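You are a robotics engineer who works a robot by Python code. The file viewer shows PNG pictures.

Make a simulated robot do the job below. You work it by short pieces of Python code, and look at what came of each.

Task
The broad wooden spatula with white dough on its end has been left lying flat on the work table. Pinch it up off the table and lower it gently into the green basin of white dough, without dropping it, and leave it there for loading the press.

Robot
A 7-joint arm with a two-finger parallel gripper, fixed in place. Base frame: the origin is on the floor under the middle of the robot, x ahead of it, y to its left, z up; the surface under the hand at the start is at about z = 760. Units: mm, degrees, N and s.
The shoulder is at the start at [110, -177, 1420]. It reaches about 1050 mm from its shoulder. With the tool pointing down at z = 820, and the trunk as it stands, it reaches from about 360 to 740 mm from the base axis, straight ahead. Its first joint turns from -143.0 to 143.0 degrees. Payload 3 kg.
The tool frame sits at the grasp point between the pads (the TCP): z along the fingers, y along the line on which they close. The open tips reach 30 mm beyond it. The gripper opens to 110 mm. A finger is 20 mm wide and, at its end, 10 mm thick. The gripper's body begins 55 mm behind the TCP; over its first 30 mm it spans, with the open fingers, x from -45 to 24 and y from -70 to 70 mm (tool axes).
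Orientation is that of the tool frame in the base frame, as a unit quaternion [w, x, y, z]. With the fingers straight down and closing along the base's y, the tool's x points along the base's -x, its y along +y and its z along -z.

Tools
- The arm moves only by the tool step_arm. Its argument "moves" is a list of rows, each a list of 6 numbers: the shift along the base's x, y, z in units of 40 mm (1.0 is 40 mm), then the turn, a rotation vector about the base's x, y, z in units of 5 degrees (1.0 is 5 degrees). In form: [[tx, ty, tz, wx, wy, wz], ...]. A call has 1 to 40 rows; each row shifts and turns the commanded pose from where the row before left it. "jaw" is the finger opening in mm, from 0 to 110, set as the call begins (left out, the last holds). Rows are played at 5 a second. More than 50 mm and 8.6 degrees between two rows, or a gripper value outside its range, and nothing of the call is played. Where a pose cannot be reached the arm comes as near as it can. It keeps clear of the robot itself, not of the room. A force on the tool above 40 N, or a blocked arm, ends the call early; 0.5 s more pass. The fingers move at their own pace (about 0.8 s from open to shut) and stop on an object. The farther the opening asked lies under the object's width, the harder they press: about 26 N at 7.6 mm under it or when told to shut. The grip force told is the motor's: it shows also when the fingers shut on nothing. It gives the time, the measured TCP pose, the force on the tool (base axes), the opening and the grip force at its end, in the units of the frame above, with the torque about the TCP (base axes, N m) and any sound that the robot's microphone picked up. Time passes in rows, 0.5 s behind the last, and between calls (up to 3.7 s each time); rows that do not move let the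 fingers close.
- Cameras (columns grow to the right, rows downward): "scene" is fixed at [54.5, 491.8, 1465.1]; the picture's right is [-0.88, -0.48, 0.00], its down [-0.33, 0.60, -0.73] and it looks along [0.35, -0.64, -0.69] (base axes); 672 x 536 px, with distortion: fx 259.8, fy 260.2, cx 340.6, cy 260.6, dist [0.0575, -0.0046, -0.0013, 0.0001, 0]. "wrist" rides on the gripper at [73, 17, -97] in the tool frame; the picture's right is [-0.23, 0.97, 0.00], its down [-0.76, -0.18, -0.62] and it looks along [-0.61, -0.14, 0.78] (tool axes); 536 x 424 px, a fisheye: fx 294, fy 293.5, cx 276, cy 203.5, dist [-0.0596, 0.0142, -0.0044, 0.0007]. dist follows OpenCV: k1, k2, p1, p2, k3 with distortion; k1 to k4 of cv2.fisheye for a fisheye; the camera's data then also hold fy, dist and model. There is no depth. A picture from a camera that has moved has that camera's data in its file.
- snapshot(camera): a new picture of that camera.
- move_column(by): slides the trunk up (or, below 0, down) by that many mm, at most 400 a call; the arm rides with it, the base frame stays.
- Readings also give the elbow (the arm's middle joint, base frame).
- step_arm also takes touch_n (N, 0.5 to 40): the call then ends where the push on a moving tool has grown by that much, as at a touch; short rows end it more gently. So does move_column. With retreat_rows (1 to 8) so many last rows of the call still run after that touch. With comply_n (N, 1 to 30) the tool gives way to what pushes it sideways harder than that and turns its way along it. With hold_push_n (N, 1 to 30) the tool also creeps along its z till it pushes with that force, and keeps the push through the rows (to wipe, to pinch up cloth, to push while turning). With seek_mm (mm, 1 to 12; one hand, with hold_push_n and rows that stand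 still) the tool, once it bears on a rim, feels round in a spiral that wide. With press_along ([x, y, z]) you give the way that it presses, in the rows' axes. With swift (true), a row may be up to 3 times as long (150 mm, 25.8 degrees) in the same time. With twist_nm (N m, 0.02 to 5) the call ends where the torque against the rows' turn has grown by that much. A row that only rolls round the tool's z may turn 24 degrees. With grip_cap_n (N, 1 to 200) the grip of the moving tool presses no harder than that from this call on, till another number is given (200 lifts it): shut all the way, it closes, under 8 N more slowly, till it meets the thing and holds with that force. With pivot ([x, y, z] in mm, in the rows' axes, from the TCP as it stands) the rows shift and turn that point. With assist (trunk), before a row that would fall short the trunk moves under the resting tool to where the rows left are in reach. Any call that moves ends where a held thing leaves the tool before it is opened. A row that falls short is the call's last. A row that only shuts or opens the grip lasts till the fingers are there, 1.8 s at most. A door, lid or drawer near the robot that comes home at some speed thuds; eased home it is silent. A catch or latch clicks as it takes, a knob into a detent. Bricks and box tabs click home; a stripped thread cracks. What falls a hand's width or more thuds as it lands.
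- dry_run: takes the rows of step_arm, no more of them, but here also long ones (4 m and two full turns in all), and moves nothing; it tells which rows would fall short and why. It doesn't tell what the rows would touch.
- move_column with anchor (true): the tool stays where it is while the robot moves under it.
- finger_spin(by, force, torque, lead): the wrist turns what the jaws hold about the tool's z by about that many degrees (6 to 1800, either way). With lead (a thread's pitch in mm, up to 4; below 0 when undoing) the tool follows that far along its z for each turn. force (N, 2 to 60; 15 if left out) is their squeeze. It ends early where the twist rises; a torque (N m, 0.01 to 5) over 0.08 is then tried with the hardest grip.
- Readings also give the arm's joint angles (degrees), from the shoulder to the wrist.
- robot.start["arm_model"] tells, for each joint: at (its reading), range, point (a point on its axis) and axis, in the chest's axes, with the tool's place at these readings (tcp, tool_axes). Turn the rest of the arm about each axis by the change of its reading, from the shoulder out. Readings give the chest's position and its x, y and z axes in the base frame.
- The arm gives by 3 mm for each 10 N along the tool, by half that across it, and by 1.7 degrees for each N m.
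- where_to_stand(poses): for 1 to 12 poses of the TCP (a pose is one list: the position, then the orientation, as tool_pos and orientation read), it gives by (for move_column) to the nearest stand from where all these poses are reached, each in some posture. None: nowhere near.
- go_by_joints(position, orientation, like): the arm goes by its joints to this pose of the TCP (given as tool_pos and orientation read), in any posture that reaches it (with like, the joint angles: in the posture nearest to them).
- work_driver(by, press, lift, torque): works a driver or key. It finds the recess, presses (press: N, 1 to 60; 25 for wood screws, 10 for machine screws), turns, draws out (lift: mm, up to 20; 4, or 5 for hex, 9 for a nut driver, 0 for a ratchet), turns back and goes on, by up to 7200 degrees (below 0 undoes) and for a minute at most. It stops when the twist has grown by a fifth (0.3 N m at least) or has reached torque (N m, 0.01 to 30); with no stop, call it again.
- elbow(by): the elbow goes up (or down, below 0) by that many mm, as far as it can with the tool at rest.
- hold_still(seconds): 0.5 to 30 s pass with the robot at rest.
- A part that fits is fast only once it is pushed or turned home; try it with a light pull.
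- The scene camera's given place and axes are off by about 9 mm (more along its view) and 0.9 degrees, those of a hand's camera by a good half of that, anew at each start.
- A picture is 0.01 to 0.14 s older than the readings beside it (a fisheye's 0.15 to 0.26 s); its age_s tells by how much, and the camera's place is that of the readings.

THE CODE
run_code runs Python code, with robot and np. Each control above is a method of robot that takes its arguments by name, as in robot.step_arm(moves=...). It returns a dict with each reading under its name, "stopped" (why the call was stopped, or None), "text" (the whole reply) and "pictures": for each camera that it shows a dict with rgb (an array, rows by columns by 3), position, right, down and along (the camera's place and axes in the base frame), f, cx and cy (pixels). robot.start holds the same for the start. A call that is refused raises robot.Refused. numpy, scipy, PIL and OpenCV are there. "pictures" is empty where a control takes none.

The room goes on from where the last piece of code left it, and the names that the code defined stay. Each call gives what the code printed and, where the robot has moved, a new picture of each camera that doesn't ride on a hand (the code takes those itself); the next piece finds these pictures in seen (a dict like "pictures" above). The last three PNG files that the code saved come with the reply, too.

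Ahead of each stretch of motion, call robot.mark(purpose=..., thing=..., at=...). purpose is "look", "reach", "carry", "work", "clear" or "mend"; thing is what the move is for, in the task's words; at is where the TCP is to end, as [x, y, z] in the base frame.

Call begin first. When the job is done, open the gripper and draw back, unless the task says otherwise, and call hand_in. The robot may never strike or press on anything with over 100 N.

Request:
begin()

```text
The code runs in /workdir/runs/start0.
t: 0.0
tool_pos: [612.7, 166.2, 1185.7]
orientation: [-0.002, -0.001, 1.0, 0.0]
contact_force: [0.4, -0.6, -0.5]
ft_torque: [-0.02, 0.0, 0.01]
finger_gap: 110.2
finger_force: 0.0
joint angles: [14.5, 37.2, -30.3, 4.7, 21.1, -39.3, 54.5]
elbow: [483.9, -8.2, 1387.6]
trunk travel left (down, up): [-727.0, 163.0]
chest position: [2.5, 0.5, 1335.1]
chest axes: [[1.0, 0.0004, -0.0021], [-0.0004, 1.0, 0.0005], [0.0021, -0.0005, 1.0]]
at 0 s; pictures: scene
```

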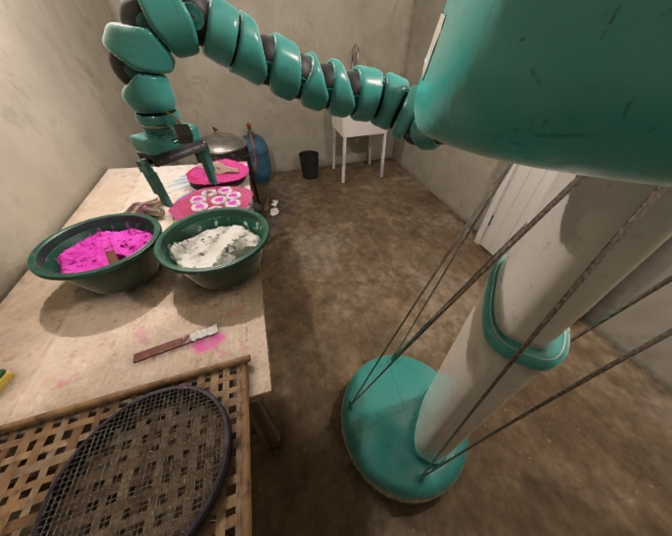

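```python
import cv2
from PIL import Image
print(robot.start.keys())
print(robot.start['arm_model'])
s=robot.snapshot(camera='scene'); w=robot.snapshot(camera='wrist')
S0=s['pictures']['scene']; W0=w['pictures']['wrist']
for p in (S0,W0): print({k:v for k,v in p.items() if k!='rgb'})
Image.fromarray(W0['rgb']).resize((1072,848),Image.LANCZOS).save('w0.png')
Image.fromarray(S0['rgb'][150:420,0:330]).resize((1320,1080),Image.LANCZOS).save('s0.png')
```

```text
dict_keys(['stopped', 'text', 't', 'tool_pos', 'orientation', 'contact_force', 'ft_torque', 'finger_gap', 'finger_force', 'joint angles', 'elbow', 'trunk travel left (down, up)', 'chest position', 'chest axes', 'pictures', 'arm_model'])
{'at': [14.46, 37.17, -30.27, 4.68, 21.13, -39.32, 54.55], 'range': [[-141.0, 141.0], [-24.0, 37.0], [-36.0, 36.0], [-17.0, 37.0], [-164.0, 164.0], [-39.0, 39.0], [-172.0, 172.0]], 'point': [[107.1, -176.4, 85.4], [206.2, -202.0, -68.9], [323.7, -198.4, -24.1], [482.4, -7.7, 52.0], [515.7, 39.2, 82.6], [607.0, 167.4, 47.3], [607.2, 167.4, -12.7]], 'axis': [[0.0021, -0.0005, -1.0], [-0.749, -2.905, 0.0], [0.7135, -0.184, -1.8593], [2.6444, -2.7131, 1.2831], [0.5107, 0.72, 0.4699], [2.4445, -1.7391, 0.0081], [0.003, -0.0004, -1.0]], 'slides': [False, False, False, False, False, False, False], 'tcp': [607.6, 167.3, -147.7], 'tool_axes': [[-1.0, -0.0004, -0.003], [-0.0004, 1.0, -0.0004], [0.003, -0.0004, -1.0]]}
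{'position': array([  54.5,  491.8, 1465.1]), 'right': array([-0.8774, -0.4798,  0.    ]), 'down': array([-0.3293,  0.6021, -0.7273]), 'along': array([ 0.349 , -0.6381, -0.6863]), 'f': 259.8, 'cx': 340.6, 'cy': 260.6, 'fy': 260.2, 'dist': array([ 0.0575, -0.0046, -0.0013,  0.0001,  0.    ]), 'model': 'radial', 'age_s': 0.1}
{'position': array([ 539.7,  182.8, 1281.7]), 'right': array([ 2.257e-01,  9.742e-01, -4.000e-04]), 'down': array([ 0.7635, -0.1765,  0.6212]), 'along': array([ 0.6051, -0.1405, -0.7836]), 'f': 294.0, 'cx': 276.0, 'cy': 203.5, 'fy': 293.5, 'dist': array([-0.0596,  0.0142, -0.0044,  0.0007]), 'model': 'fisheye', 'age_s': 0.182}
at 0 s; pictures: w0.png, s0.png
```

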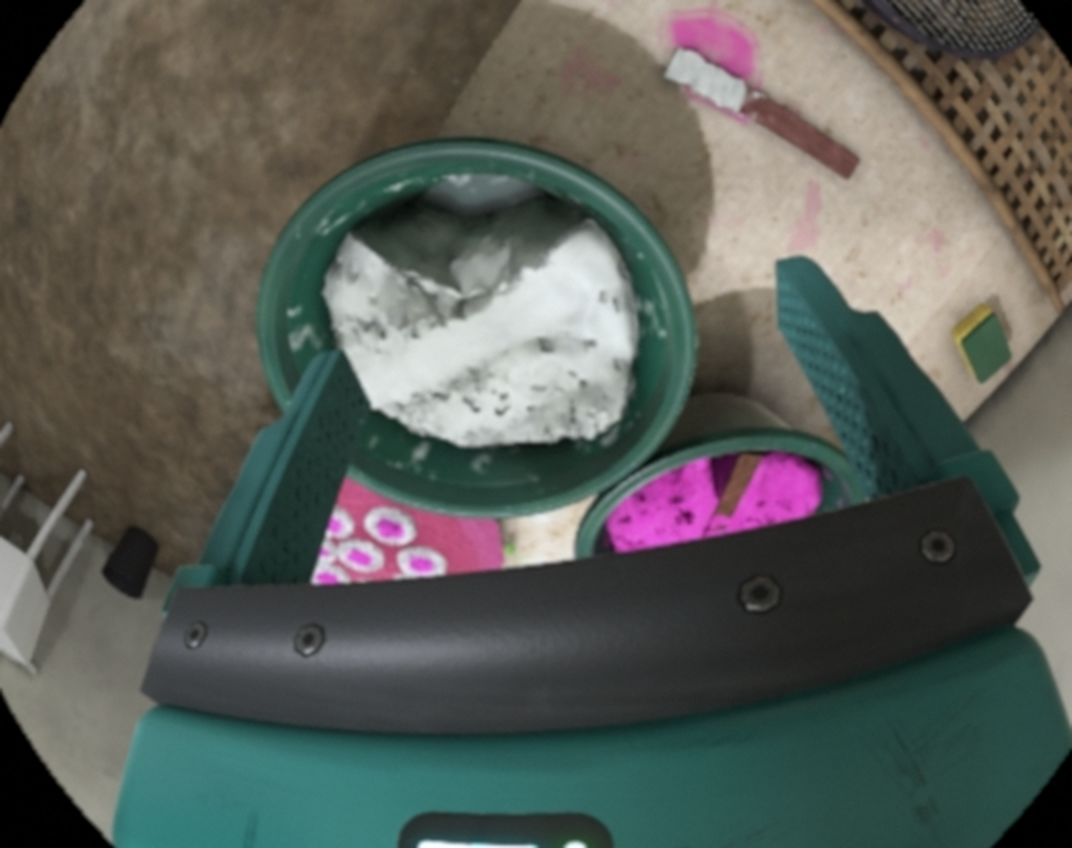

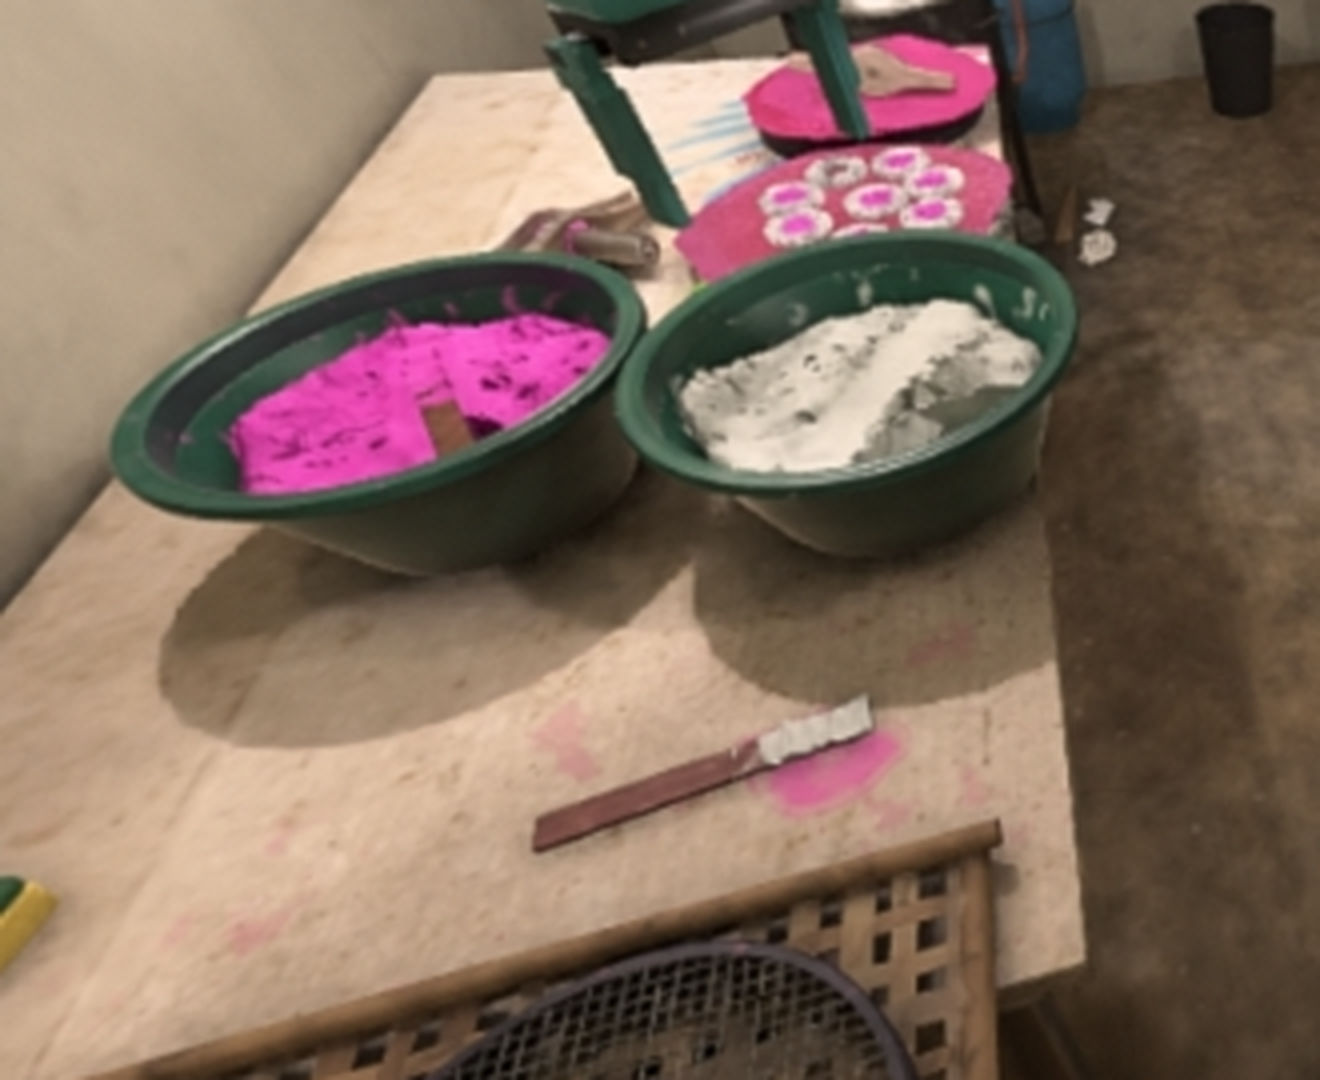

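```python
from scipy.spatial.transform import Rotation as Rot
def K(p): return np.array([[p['f'],0,p['cx']],[0,p['fy'],p['cy']],[0,0,1.]])
def Rm(p): return np.stack([p['right'],p['down'],p['along']],1)
def ray(p,u,v):
    pt=np.array([[[u,v]]],float)
    if p['model']=='fisheye': n=cv2.fisheye.undistortPoints(pt,K(p),np.array(p['dist'],float))
    else: n=cv2.undistortPointsIter(pt,K(p),np.array(p['dist'],float),None,None,(3,100,1e-9))
    d=Rm(p)@np.array([*n.ravel(),1]); return d/np.linalg.norm(d)
def onz(p,u,v,z):
    d=ray(p,u,v); return p['position']+d*(z-p['position'][2])/d[2]
def proj(p,X):
    X=np.atleast_2d(np.array(X,float)); c=(X-p['position'])@Rm(p)
    if p['model']=='fisheye': q,_=cv2.fisheye.projectPoints(c[None],np.zeros(3),np.zeros(3),K(p),np.array(p['dist'],float))
    else: q,_=cv2.projectPoints(c,np.zeros(3),np.zeros(3),K(p),np.array(p['dist'],float))
    return q.reshape(-1,2)
def tri(obs):
    A=np.zeros((3,3));b=np.zeros(3)
    for p,u,v in obs:
        d=ray(p,u,v);M=np.eye(3)-np.outer(d,d);A+=M;b+=M@p['position']
    X=np.linalg.solve(A,b)
    return X,[np.linalg.norm(np.cross(X-p['position'],ray(p,u,v))) for p,u,v in obs]
def crop(p,x0,y0,x1,y1,k,name):
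    Image.fromarray(p['rgb'][y0:y1,x0:x1]).resize(((x1-x0)*k,(y1-y0)*k),Image.BICUBIC).save(name)
np.set_printoptions(precision=1,suppress=True)
sc=lambda u,v:((u+.5)/4-.5,150+(v+.5)/4-.5)
wc=lambda u,v:((u+.5)/2-.5,(v+.5)/2-.5)
prs=[((537,819),(847,179)),((533,850),(860,160)),((866,696),(666,76)),((873,730),(680,48))]
for a,b in prs:
    print(tri([(S0,*sc(*a)),(W0,*wc(*b))]), onz(S0,*sc(*a),765), onz(W0,*wc(*b),765))
crop(S0,120,310,240,375,10,'s1.png')
crop(W0,320,0,450,110,9,'w1.png')
crop(W0,120,60,360,270,5,'w2.png')
```

```text
(array([731.1, 443.4, 758.8]), [np.float64(5.1009968820719305), np.float64(5.100996882071952)]) [730.6 446.8 765. ] [725.  435.8 765. ]
(array([710.3, 458.3, 760.7]), [np.float64(4.467374441275082), np.float64(4.467374441274854)]) [711.1 461.2 765. ] [705.6 452.1 765. ]
(array([607.9, 271. , 765.8]), [np.float64(4.273356335564101), np.float64(4.273356335564028)]) [611.6 273.9 765. ] [605.5 267.6 765. ]
(array([583.4, 288.6, 761.9]), [np.float64(3.8413462283088093), np.float64(3.8413462283088977)]) [583.8 292.3 765. ] [580.9 284.8 765. ]
at 0 s; pictures: s1.png, w1.png, w2.png
```

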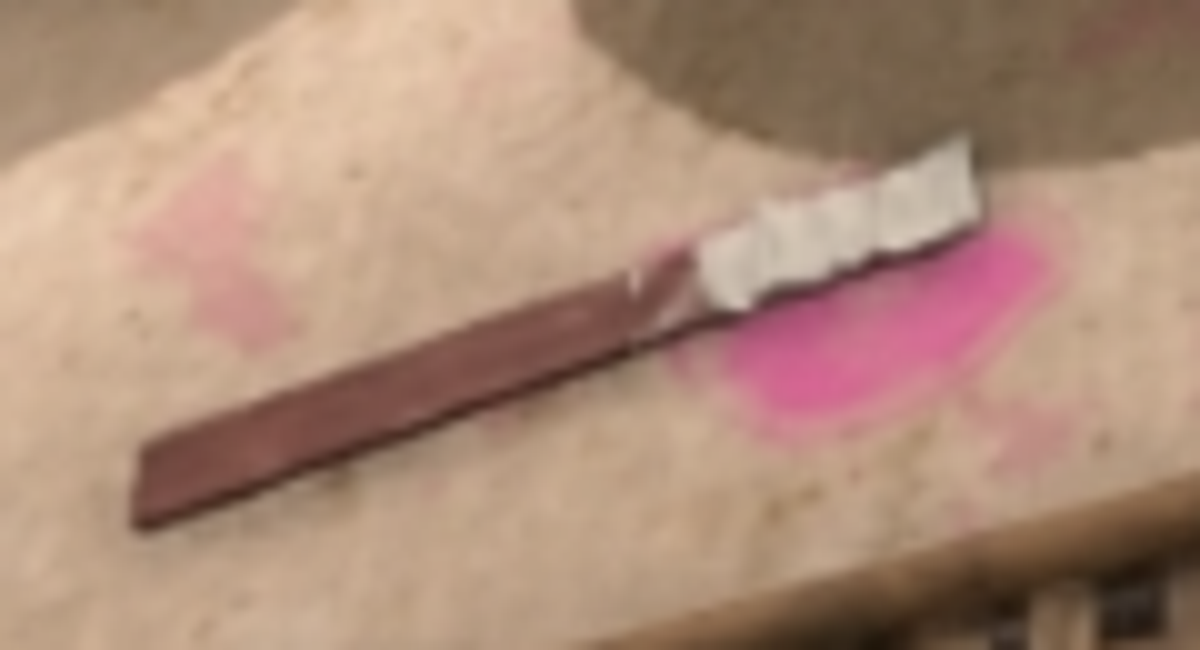

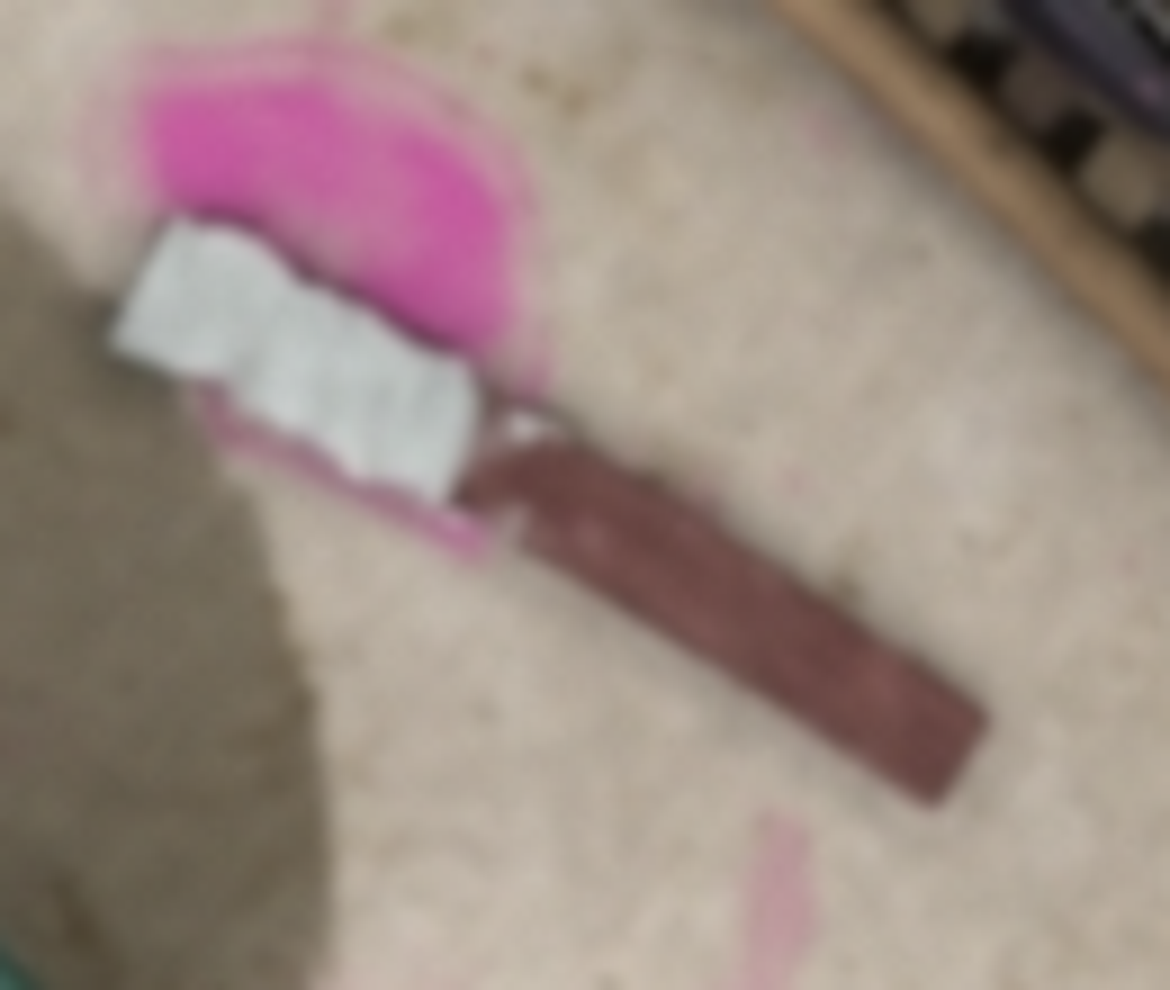

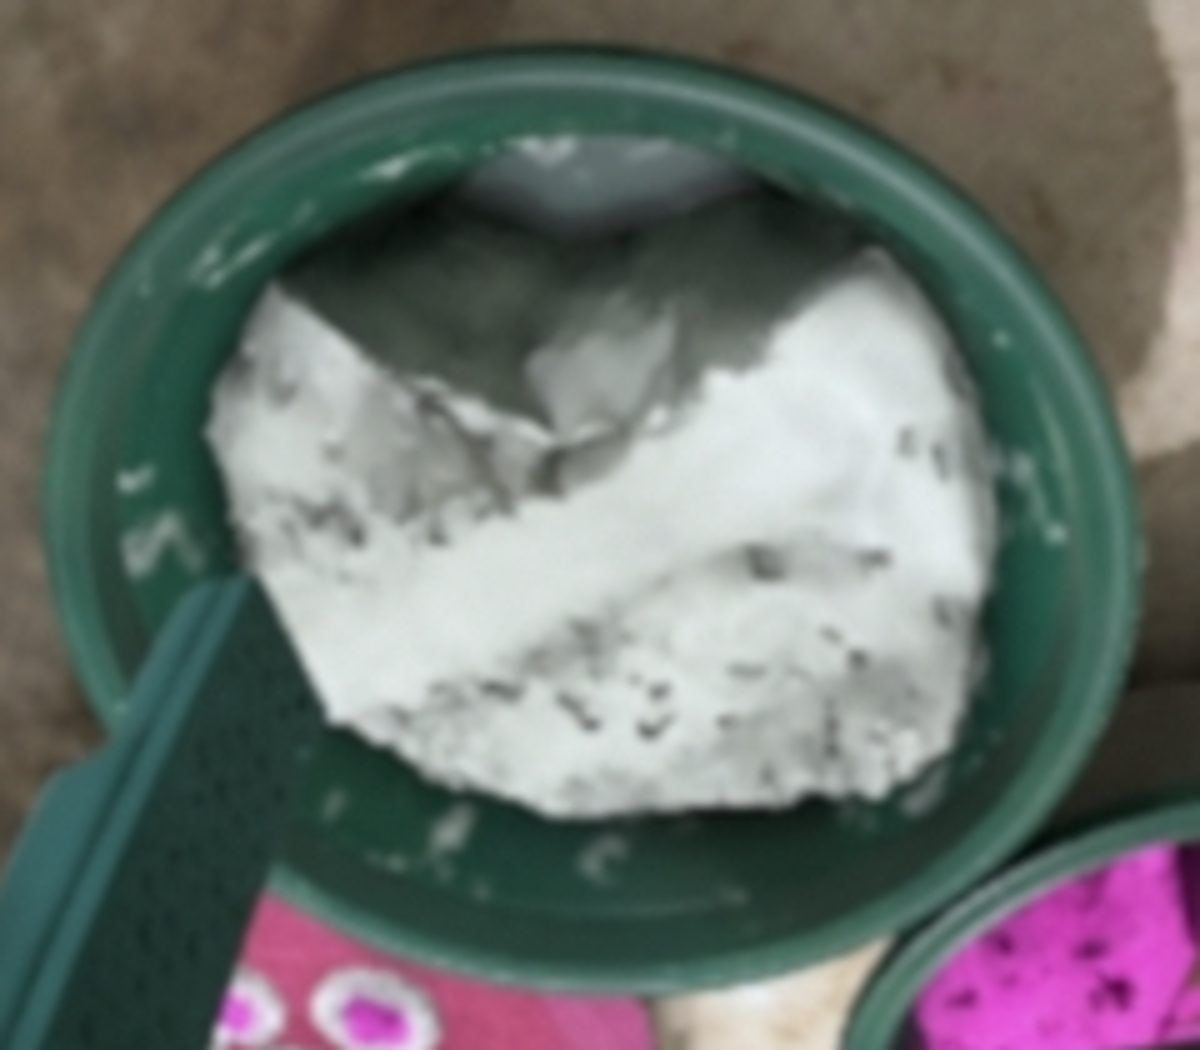

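```python
from scipy.optimize import least_squares
w2=lambda u,v:(120+(u+.5)/5-.5,60+(v+.5)/5-.5)
rimW=[w2(*q) for q in [(42,500),(75,335),(190,175),(370,75),(570,45),(790,95),(980,220),(1100,380),(1142,550),(1110,730),(1020,850),(860,945),(650,992),(450,970),(290,905),(75,680)]]
rimS=[sc(*q) for q in [(617,400),(650,330),(740,270),(850,235),(950,230),(1040,255),(1078,310),(1050,390),(960,450),(850,487),(760,495),(680,480),(630,440)]]
for z in (860,880,900,920,940):
  for p,r in ((W0,rimW),(S0,rimS)):
    P=np.array([onz(p,*q,z)[:2] for q in r])
    f=least_squares(lambda c:np.linalg.norm(P-c[:2],axis=1)-c[2],[700,50,180])
    print(z,p['model'],f.x,np.std(f.fun))
def ortho(p,z,x0,x1,y0,y1,k):
    # image up = +x, left=+y
    xs=np.arange(x1,x0,-1/k); ys=np.arange(y1,y0,-1/k)
    Y,X=np.meshgrid(ys,xs)
    q=proj(p,np.stack([X.ravel(),Y.ravel(),np.full(X.size,z)],1)).reshape(*X.shape,2).astype(np.float32)
    return cv2.remap(p['rgb'],q[...,0],q[...,1],cv2.INTER_CUBIC)
a=ortho(W0,850,500,950,-150,300,1.6);b=ortho(S0,850,500,950,-150,300,1.6)
Image.fromarray(np.hstack([a,b])).save('o.png')
crop(S0,145,200,280,295,9,'s2.png')
```

```text
860 fisheye [803.1  43.7 201.8] 1.9040245629171553
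860 radial [838.6  32.4 196.7] 1.2946668664942587
880 fisheye [790.6  50.3 192.2] 1.8137222360062049
880 radial [812.7  47.6 190.2] 1.2518750348467909
900 fisheye [778.1  56.9 182.6] 1.7234199090952778
900 radial [786.8  62.8 183.7] 1.2090832031993113
920 fisheye [765.6  63.5 173.1] 1.6331175821843165
920 radial [760.8  78.  177.2] 1.1662913715518488
940 fisheye [753.1  70.1 163.5] 1.5428152552733883
940 radial [734.9  93.2 170.7] 1.12349953990438
at 0 s; pictures: o.png, s2.png
```

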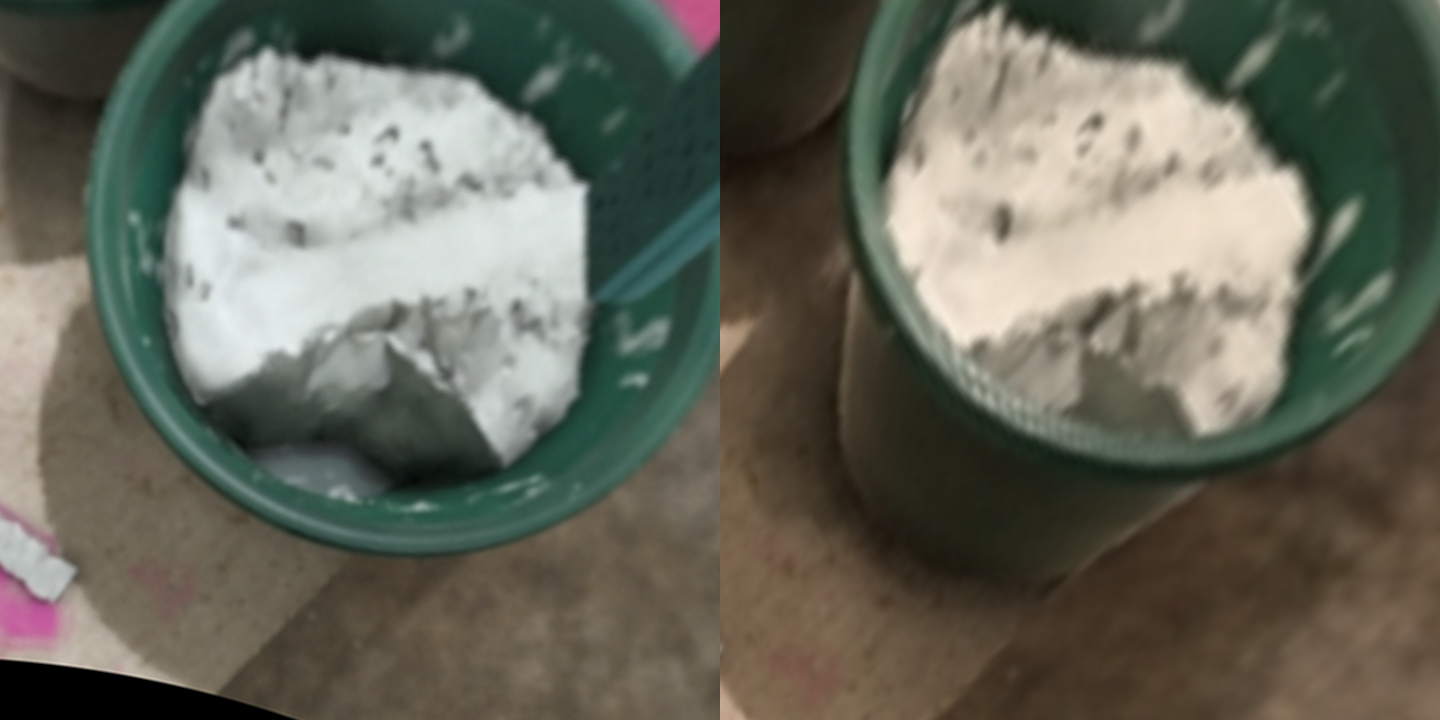

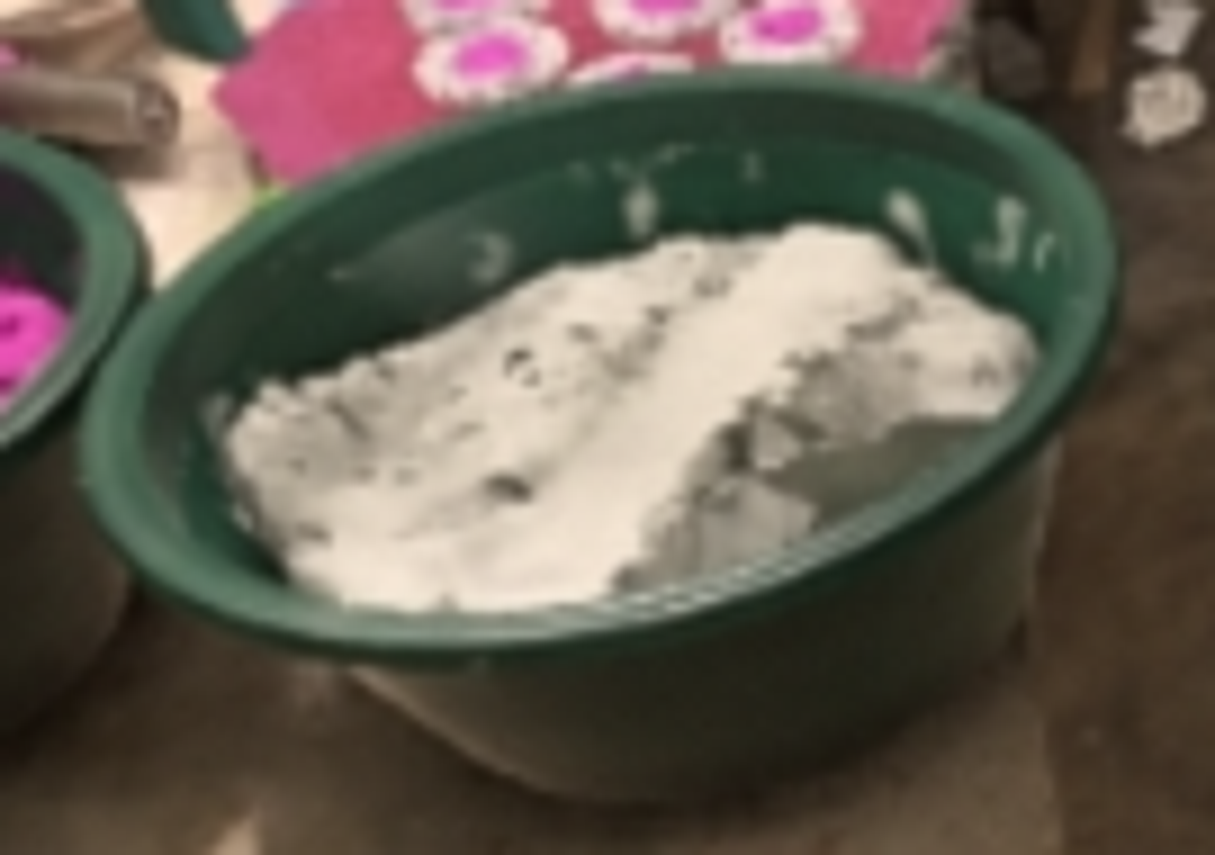

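```python
s2=lambda u,v:(145+(u+.5)/9-.5,200+(v+.5)/9-.5)
prs=[((510,487),(765,562)),((517,358),(652,728)),((530,380),(657,690)),((580,333),(580,712)),((657,318),(502,690)),((313,533),(945,612)),((985,375),(275,378)),((740,435),(550,472)),((462,432),(745,670)),((710,285),(400,715)),((800,365),(437,535)),((448,600),(910,440)),((342,408),(830,735)),((640,210),(450,830)),((492,255),(600,860)),((1005,235),(155,548)),((620,580),(715,378))]
for a,b in prs:
    X,e=tri([(S0,*s2(*a)),(W0,*w2(*b))]); print(a,b,X,round(e[0],1))
def quat(R): 
    q=Rot.from_matrix(R).as_quat(); return [q[3],q[0],q[1],q[2]]
def Rq(q): return Rot.from_quat([q[1],q[2],q[3],q[0]]).as_matrix()
R0=np.diag([-1.,1,-1])
def Ryaw(a): return Rot.from_euler('z',a,degrees=True).as_matrix()@R0
print(np.degrees(np.arctan2(451-280,720-595)))
for yaw in (54,-126):
    print(yaw,robot.where_to_stand(poses=[[660,368,790,*quat(Ryaw(yaw))]])['text'])
for yaw in (54,100,-80):
    print(yaw,robot.where_to_stand(poses=[[790,58,885,*quat(Ryaw(yaw))]])['text'])
```

```text
(510, 487) (765, 562) [807.8 119.1 849.2] 5.1
(517, 358) (652, 728) [872.4  60.3 847.1] 6.0
(530, 380) (657, 690) [855.   67.9 847.9] 6.5
(580, 333) (580, 712) [854.   39.7 854.2] 7.5
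(657, 318) (502, 690) [838.7  14.2 851.7] 8.2
(313, 533) (945, 612) [837.8 176.9 857.3] 5.2
(985, 375) (275, 378) [691.  -17.6 857.8] 6.1
(740, 435) (550, 472) [751.8  57.7 853.8] 3.8
(462, 432) (745, 670) [857.3 100.8 842.9] 6.4
(710, 285) (400, 715) [846.8 -26.2 844.5] 14.4
(800, 365) (437, 535) [766.7  11.3 851.7] 4.6
(448, 600) (910, 440) [767.7 177.1 856.3] 4.9
(342, 408) (830, 735) [876.8 128.2 866.5] 6.5
(640, 210) (450, 830) [892.1 -27.9 861.9] 6.5
(492, 255) (600, 860) [927.5  22.4 855.3] 5.8
(1005, 235) (155, 548) [731.2 -79.1 875.2] 5.7
(620, 580) (715, 378) [744.1 122.5 834.4] 10.7
53.833414651219
54 by: None
-126 by: None
54 by: None
100 by: None
-80 by: None
at 0 s; pictures: scene
```

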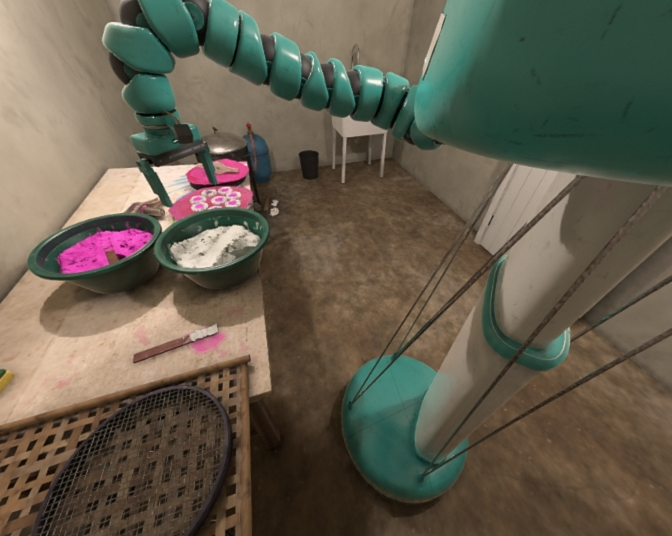

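```python
def rows_to(p0,Ra,p1,Rb,n=1):
    d=(np.array(p1,float)-np.array(p0,float))/40/n
    w=Rot.from_matrix(Rb@Ra.T).as_rotvec(degrees=True)/5/n
    return [[*map(float,d),*map(float,w)]]*n
P0=np.array(robot.start['tool_pos']);Ra=Rq(robot.start['orientation'])
for tgt,yaw in (([660,368,790],54),([660,368,790],-126),([790,58,885],100),([790,58,885],54),([600,200,820],0)):
    print(tgt,yaw,robot.dry_run(moves=rows_to(P0,Ra,tgt,Ryaw(yaw),8))['text'])
    print(robot.where_to_stand(poses=[[*tgt,*quat(Ryaw(yaw))]])['text'])
```

```text
[660, 368, 790] 54 would fall short: row 5, 6, 7, 8 (row 5: the arm can't take that pose from this posture; short by 36.0 mm and 4.0 degrees; no clear posture reaches the last pose from here; with assist the robot looks for a place from which the rows are in reach)
by: None
[660, 368, 790] -126 would fall short: row 5, 6, 7, 8 (row 5: the arm can't take that pose from this posture; short by 38.0 mm and 11.0 degrees; no clear posture reaches the last pose from here; with assist the robot looks for a place from which the rows are in reach)
by: None
[790, 58, 885] 100 would fall short: row 7, 8 (row 7: the arm can't take that pose from this posture; short by 30.0 mm and 8.0 degrees; no clear posture reaches the last pose from here; it does with the tool turned by [3.0, -15.0, 0.0] degrees about the base axes; with assist the robot looks for a place from which the rows are in reach)
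by: None
[790, 58, 885] 54 would fall short: row 7, 8 (row 7: the arm can't take that pose from this posture; short by 29.0 mm and 4.0 degrees; no clear posture reaches the last pose from here; it does with the tool turned by [12.0, -9.0, 0.0] degrees about the base axes; with assist the robot looks for a place from which the rows are in reach)
by: None
[600, 200, 820] 0 every row is in reach
by: -100.0
at 0 s; pictures: scene
```

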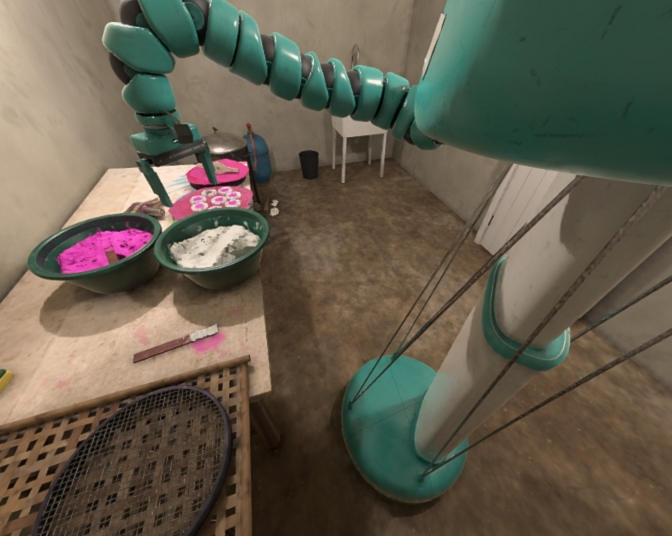

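```python
AM=robot.start['arm_model']
at=np.array(AM['at']);rg=np.array(AM['range']);pts=np.array(AM['point']);ax=np.array(AM['axis'])
def fk(q,all_=False):
    R=np.eye(3);t=np.zeros(3);J=[]
    for i in range(7):
        J.append(R@pts[i]+t)
        Ri=Rot.from_rotvec(ax[i]*np.radians(q[i]-at[i])).as_matrix()
        t=R@(pts[i]-Ri@pts[i])+t;R=R@Ri
    p=R@np.array(AM['tcp'])+t;Rt=R@np.array(AM['tool_axes']).T
    return (p,Rt,J) if all_ else (p,Rt)
C0=np.array(robot.start['chest position'])
def ik(p,R,q0=None,dz=None):
    def f(x):
        pp,RR=fk(x[:7]); z=x[7] if dz is None else dz
        return np.r_[pp+C0+[0,0,z]-p,5*Rot.from_matrix(RR@R.T).as_rotvec(degrees=True),1e-3*x[7]]
    x0=np.r_[np.clip(at if q0 is None else q0,rg[:,0]+.5,rg[:,1]-.5),-200]
    r=least_squares(f,x0,bounds=(np.r_[rg[:,0],-727],np.r_[rg[:,1],163]))
    return r.x,np.linalg.norm(r.fun[:6])
def Rl(yaw,lean):  # fingers lean outward along yaw direction
    return Rot.from_euler('z',yaw,degrees=True).as_matrix()@Rot.from_euler('y',-lean,degrees=True).as_matrix()@R0
print(Rl(54,20)[:,2]*100)
for P in ([655,360,790],[645,346,790]):
  for lean in (0,10,15,20,25,30,35,40):
    x,e=ik(np.array(P),Rl(54,lean),q0=[45,25,0,0,0,-35,0]); print(P,lean,x,round(e,1),robot.where_to_stand(poses=[[*P,*quat(Rl(54,lean))]])['text'])
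```

```text
[ 20.1  27.7 -94. ]
[655, 360, 790] 0 [ -36.2   28.4   -4.2    8.5   -0.7  -37.8   -9.7 -282.2] 53.5 by: None
[655, 360, 790] 10 [ -35.7   28.4   -4.1    8.5    1.2  -35.5   -9.7 -285.9] 26.1 by: None
[655, 360, 790] 15 [ -35.5   28.4   -4.     8.5    2.2  -34.4   -9.8 -288.8] 12.5 by: None
[655, 360, 790] 20 [ -35.2   27.3   -3.9    8.5    2.8  -32.1  -10.4 -259. ] 0.0 by: -400.0
[655, 360, 790] 25 [ -34.8   23.8   -3.9    8.5    2.8  -27.1  -12.1 -160.4] 0.0 by: -400.0
[655, 360, 790] 30 [ -34.3   22.1   -3.8    8.5    3.9  -23.8  -13.7 -116.9] 0.0 by: -300.0
[655, 360, 790] 35 [-33.8  20.8  -3.7   8.5   5.6 -20.9 -15.7 -88.6] 0.0 by: -300.0
[655, 360, 790] 40 [-33.1  19.7  -3.6   8.5   8.  -18.3 -18.2 -69.6] 0.0 by: -300.0
[645, 346, 790] 0 [ -36.    28.4   -4.2    8.5   -0.7  -38.3   -9.9 -281.8] 39.5 by: None
[645, 346, 790] 10 [ -35.5   28.4   -4.1    8.5    1.3  -36.    -9.9 -284.8] 12.0 by: None
[645, 346, 790] 15 [ -35.2   26.8   -4.     8.5    1.6  -33.3  -10.5 -239.9] 0.0 by: -400.0
[645, 346, 790] 20 [ -34.8   23.6   -4.     8.5    1.6  -28.5  -11.9 -148. ] 0.0 by: -400.0
[645, 346, 790] 25 [ -34.4   21.9   -3.9    8.5    2.5  -25.2  -13.3 -102.9] 0.0 by: -300.0
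[645, 346, 790] 30 [-33.8  20.6  -3.8   8.5   3.9 -22.3 -15.  -72.7] 0.0 by: -300.0
[645, 346, 790] 35 [-33.2  19.5  -3.7   8.5   6.  -19.7 -17.1 -51.6] 0.0 by: -300.0
[645, 346, 790] 40 [-32.5  18.5  -3.6   8.5   8.8 -17.2 -20.  -37.2] 0.0 by: -200.0
at 0 s; pictures: scene
```

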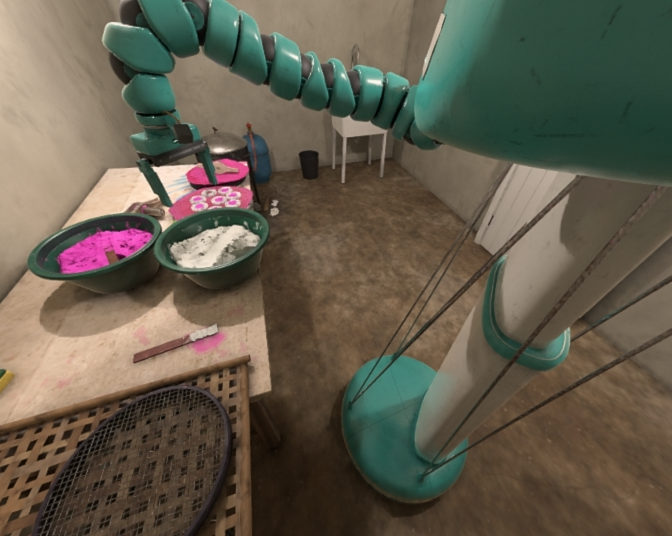

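```python
for dz in (-200,-250,-300,-350,-400):
    print('dz',dz)
    for P,yaw in (([652,358,790],54),([650,355,860],54),([650,330,980],54),([800,55,980],54),([800,55,880],54),([800,55,880],75),([790,55,880],95)):
        x,e=ik(np.array(P),Rl(yaw,22),q0=[-30,25,0,8,0,-30,0],dz=dz); print('  ',P,yaw,x[:7],round(e,1))
print(robot.where_to_stand(poses=[[*P,*quat(Rl(54,22))] for P in ([652,358,790],[650,330,980],[800,55,980],[800,55,880])])['text'])
for z in (1100,1150,1186):
    print(z,robot.dry_run(moves=rows_to(P0,Ra,[648,353,z],Rl(54,22),10))['text'])
print([onz(S0,*sc(*q),780) for q in ((998,820),(600,945),(100,1075))])
print([onz(S0,*sc(*q),760) for q in ((1085,960),(1040,500))])
```

```text
dz -200
   [652, 358, 790] 54 [-41.5  26.1   1.2   6.8   6.  -28.1 -14.1] 0.0
   [650, 355, 860] 54 [-44.6  25.1   3.9  13.6   8.7 -36.2 -12.3] 0.0
   [650, 330, 980] 54 [-54.3  30.3  12.1  10.8   9.2 -37.9 -18.8] 0.0
   [800, 55, 980] 54 [-26.8  30.8  12.8   9.6  18.2 -38.6 -42.7] 0.0
   [800, 55, 880] 54 [-22.9  25.   11.3  14.4  26.  -39.  -37. ] 0.0
   [800, 55, 880] 75 [-13.9  29.8   4.7   4.7  21.1 -33.3 -65.2] 0.0
   [790, 55, 880] 95 [ -4.3  28.2  -1.9   7.9  23.6 -37.6 -76.9] 5.8
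dz -250
   [652, 358, 790] 54 [-43.4  25.    2.8  12.5   7.5 -34.6 -12.5] 0.0
   [650, 355, 860] 54 [-42.5  26.5   2.2  14.2   7.4 -38.2 -11.3] 0.0
   [650, 330, 980] 54 [-49.8  33.    8.3   8.7   5.7 -37.7 -17.8] 0.0
   [800, 55, 980] 54 [-21.5  33.3   8.5   8.1  15.4 -38.7 -40.8] 0.0
   [800, 55, 880] 54 [-27.1  27.9  13.8  11.9  23.2 -38.9 -40.7] 0.0
   [800, 55, 880] 75 [-14.3  28.9   5.4   9.9  24.2 -39.  -58.4] 0.0
   [790, 55, 880] 95 [ -4.5  29.9  -1.6   7.8  24.8 -38.9 -75.1] 7.3
dz -300
   [652, 358, 790] 54 [-44.4  26.5   3.6  12.8   7.9 -36.4 -12.4] 0.0
   [650, 355, 860] 54 [-42.5  28.7   2.1  12.9   6.9 -38.8 -11.4] 0.0
   [650, 330, 980] 54 [-33.5  34.8  -3.1   8.5   7.7 -38.8  -9.4] 1.3
   [800, 55, 980] 54 [ -6.3  35.2  -2.    7.3  18.1 -39.  -32.7] 3.3
   [800, 55, 880] 54 [-26.8  30.8  12.8   9.6  18.2 -38.6 -42.7] 0.0
   [800, 55, 880] 75 [ -5.2  31.5  -1.6   7.9  22.7 -38.4 -54.9] 0.0
   [790, 55, 880] 95 [ -4.   32.1  -1.8   6.5  25.5 -39.  -74.3] 12.8
dz -350
   [652, 358, 790] 54 [-38.5  27.9  -1.2  13.3   5.2 -38.4 -10.1] 0.0
   [650, 355, 860] 54 [-37.8  31.7  -1.5  10.    5.7 -37.8  -9.9] 0.1
   [650, 330, 980] 54 [-33.3  36.6  -3.    7.7   8.5 -39.   -9.1] 16.5
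   [800, 55, 980] 54 [ -5.7  37.   -2.2   6.5  19.1 -39.  -31.9] 19.0
   [800, 55, 880] 54 [-21.5  33.3   8.5   8.1  15.4 -38.7 -40.8] 0.0
   [800, 55, 880] 75 [ -4.9  33.4  -1.6   7.2  23.5 -39.  -53.7] 8.5
   [790, 55, 880] 95 [ -3.3  34.2  -2.1   5.3  26.4 -39.  -73.5] 22.4
dz -400
   [652, 358, 790] 54 [-35.3  30.8  -3.5  10.5   5.1 -37.6  -8.7] 0.0
   [650, 355, 860] 54 [-35.1  34.   -3.3   8.5   6.5 -37.7  -8.4] 9.5
   [650, 330, 980] 54 [-34.1  37.   -2.2   8.4   9.  -39.   -9. ] 42.3
   [800, 55, 980] 54 [ -1.9  37.   -4.1   7.9  22.8 -39.  -28.2] 48.8
   [800, 55, 880] 54 [ -6.3  35.2  -2.    7.3  18.1 -39.  -32.7] 3.3
   [800, 55, 880] 75 [ -4.4  35.4  -1.8   6.1  24.3 -39.  -52.9] 21.0
   [790, 55, 880] 95 [ -2.6  36.1  -2.3   4.3  27.6 -39.  -72.4] 35.7
by: -300.0
1100 every row is in reach
1150 every row is in reach
1186 every row is in reach
[array([443. , 306.1, 780. ]), array([601.3, 479.6, 780. ]), array([774.8, 643.6, 780. ])]
[array([338.8, 344.7, 760. ]), array([640.9,  47.6, 760. ])]
at 0 s; pictures: scene
```

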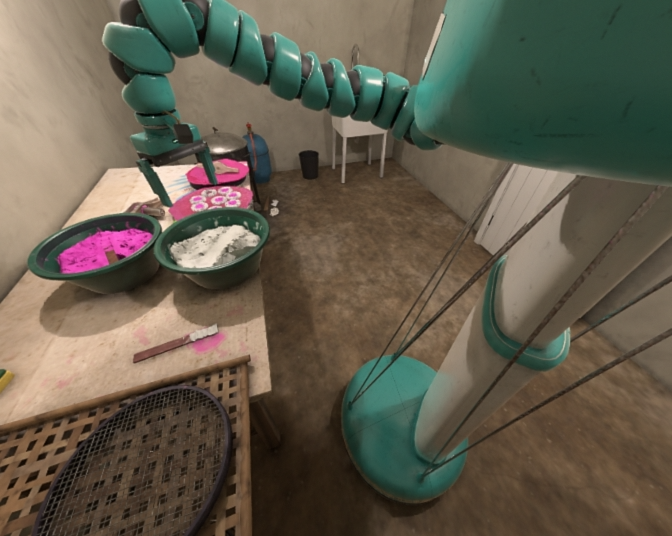

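```python
def ease(p0,Ra,p1,Rb,n):
    s=np.diff(0.5-0.5*np.cos(np.linspace(0,np.pi,n+1)))
    b=np.array(rows_to(p0,Ra,p1,Rb,1)[0])
    return [list(map(float,b*k)) for k in s]
RG=Rl(54,22)
robot.mark(purpose='reach',thing='wooden spatula with white dough',at=[652,358,792])
r=robot.step_arm(moves=ease(P0,Ra,[645,349,1100],RG,12),jaw=55)
print(r['text'])
W1=robot.snapshot(camera='wrist')['pictures']['wrist']
Image.fromarray(W1['rgb']).resize((1072,848),Image.LANCZOS).save('w1.png')
if r['stopped'] is None and np.linalg.norm(np.array(r['tool_pos'])-[645,349,1100])<10:
    r=robot.move_column(by=-230)
    print(r['text'])
    W2=robot.snapshot(camera='wrist')['pictures']['wrist']
    Image.fromarray(W2['rgb']).resize((1072,848),Image.LANCZOS).save('w2.png')
```

```text
t: 3.5
tool_pos: [645.1, 348.9, 1098.8]
orientation: [0.172, -0.445, 0.875, 0.087]
contact_force: [-0.2, -0.5, -0.3]
ft_torque: [0.01, 0.02, 0.01]
finger_gap: 55.5
finger_force: 0.0
joint angles: [-10.0, 31.8, -22.5, 3.2, 3.1, -28.1, 1.8]
elbow: [465.9, 96.3, 1300.7]
joints allow a turn about the tool's z of: [180.0, -170.0]
trunk travel left (down, up): [-727.0, 163.0]
chest position: [3.6, 0.2, 1332.5]
chest axes: [[1.0, 0.0, -0.0021], [0.0, 1.0, 0.0], [0.0021, 0.0, 1.0]]
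t: 7.4
tool_pos: [642.7, 347.9, 918.1]
orientation: [0.172, -0.445, 0.875, 0.087]
contact_force: [0.8, -0.5, 0.7]
ft_torque: [0.0, -0.01, 0.0]
finger_gap: 55.5
finger_force: 0.0
joint angles: [-10.0, 30.7, -22.6, 3.8, 0.8, -28.1, 1.4]
elbow: [466.5, 96.3, 1119.8]
out of reach, approached as far as the arm can: row 1
trunk travel left (down, up): [-560.0, 330.0]
chest position: [2.3, -1.0, 1167.5]
chest axes: [[1.0, 0.0, -0.002], [0.0, 1.0, 0.0], [0.002, 0.0, 1.0]]
at 7 s; pictures: scene, w1.png, w2.png
```

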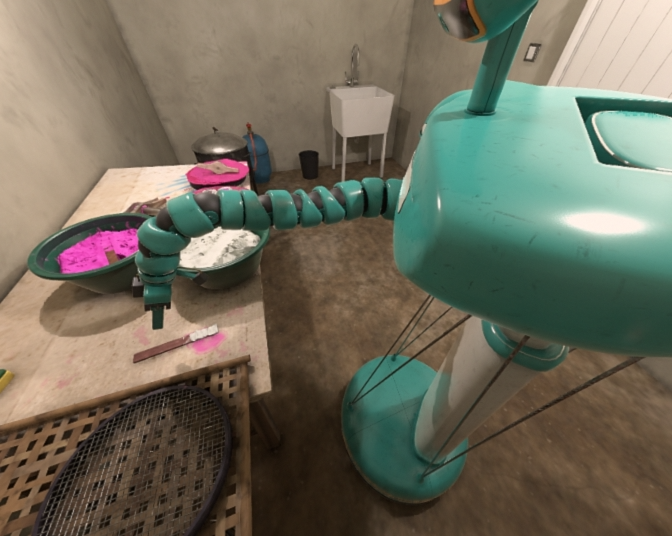

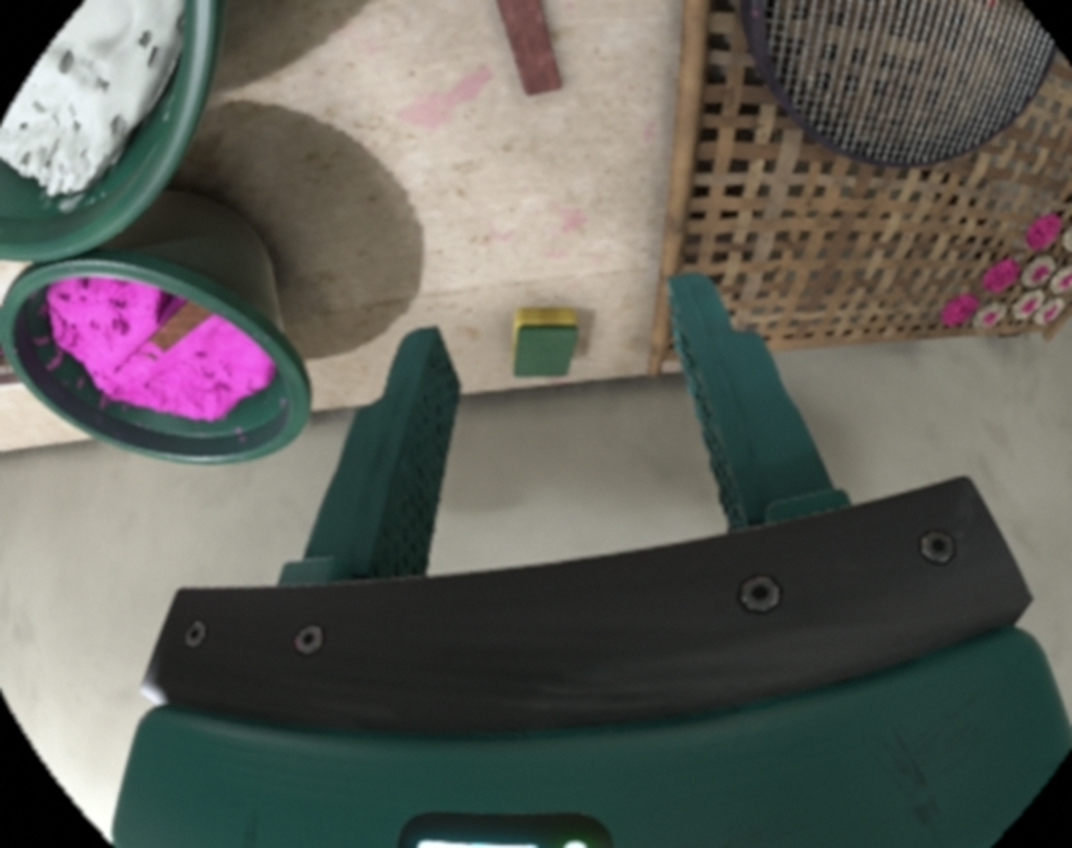

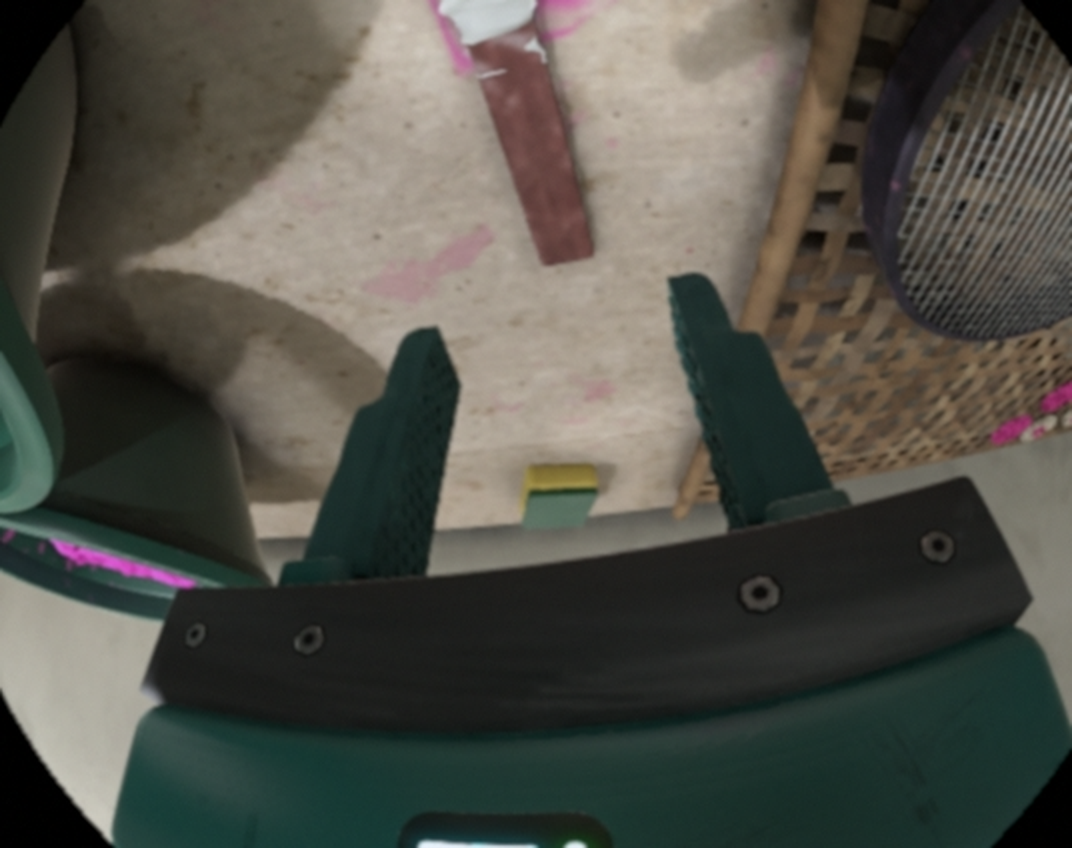

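```python
s=robot.snapshot(camera='wrist'); print(s['text']); W2b=s['pictures']['wrist']
print(W2['position'],W2b['position'])
Image.fromarray(W2b['rgb']).resize((1072,848),Image.LANCZOS).save('w2b.png')
print(tri([(W1,*wc(527,95)),(W2,*wc(542,266))]),tri([(W1,*wc(562,89)),(W2,*wc(594,256))]))
print(tri([(W0,*wc(847,179)),(W1,*wc(527,95)),(W2,*wc(542,266))]),tri([(W0,*wc(860,160)),(W1,*wc(562,89)),(W2,*wc(594,256))]))
Pc=np.array(r['tool_pos']);Rc=Rq(r['orientation'])
mv=rows_to(Pc,Rc,[652,358,790],RG,4)+rows_to([652,358,790],RG,[650,330,980],RG,4)+rows_to([650,330,980],RG,[800,55,980],RG,6)+rows_to([800,55,980],RG,[800,55,875],RG,3)
print(robot.dry_run(moves=mv)['text'])
a=[ortho(p,765,560,760,260,480,2.2) for p in (W0,W1,W2)]
Image.fromarray(np.hstack(a)).save('o.png')
```

```text
taken
[567.6 275.5 978.9] [567.6 275.5 978.9]
(array([722.3, 431.4, 770.9]), [np.float64(0.107419343086933), np.float64(0.10741934308684989)]) (array([702.4, 449.1, 768.9]), [np.float64(0.5571309527657627), np.float64(0.5571309527657626)])
(array([722.9, 432.3, 770.2]), [np.float64(0.8900504265901096), np.float64(0.6515197558722644), np.float64(0.24412482106342134)]) (array([704. , 450.7, 766.7]), [np.float64(1.0841453757791657), np.float64(0.9456342207651108), np.float64(0.8504636748309691)])
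every row is in reach
at 7 s; pictures: scene, w2b.png, o.png
```

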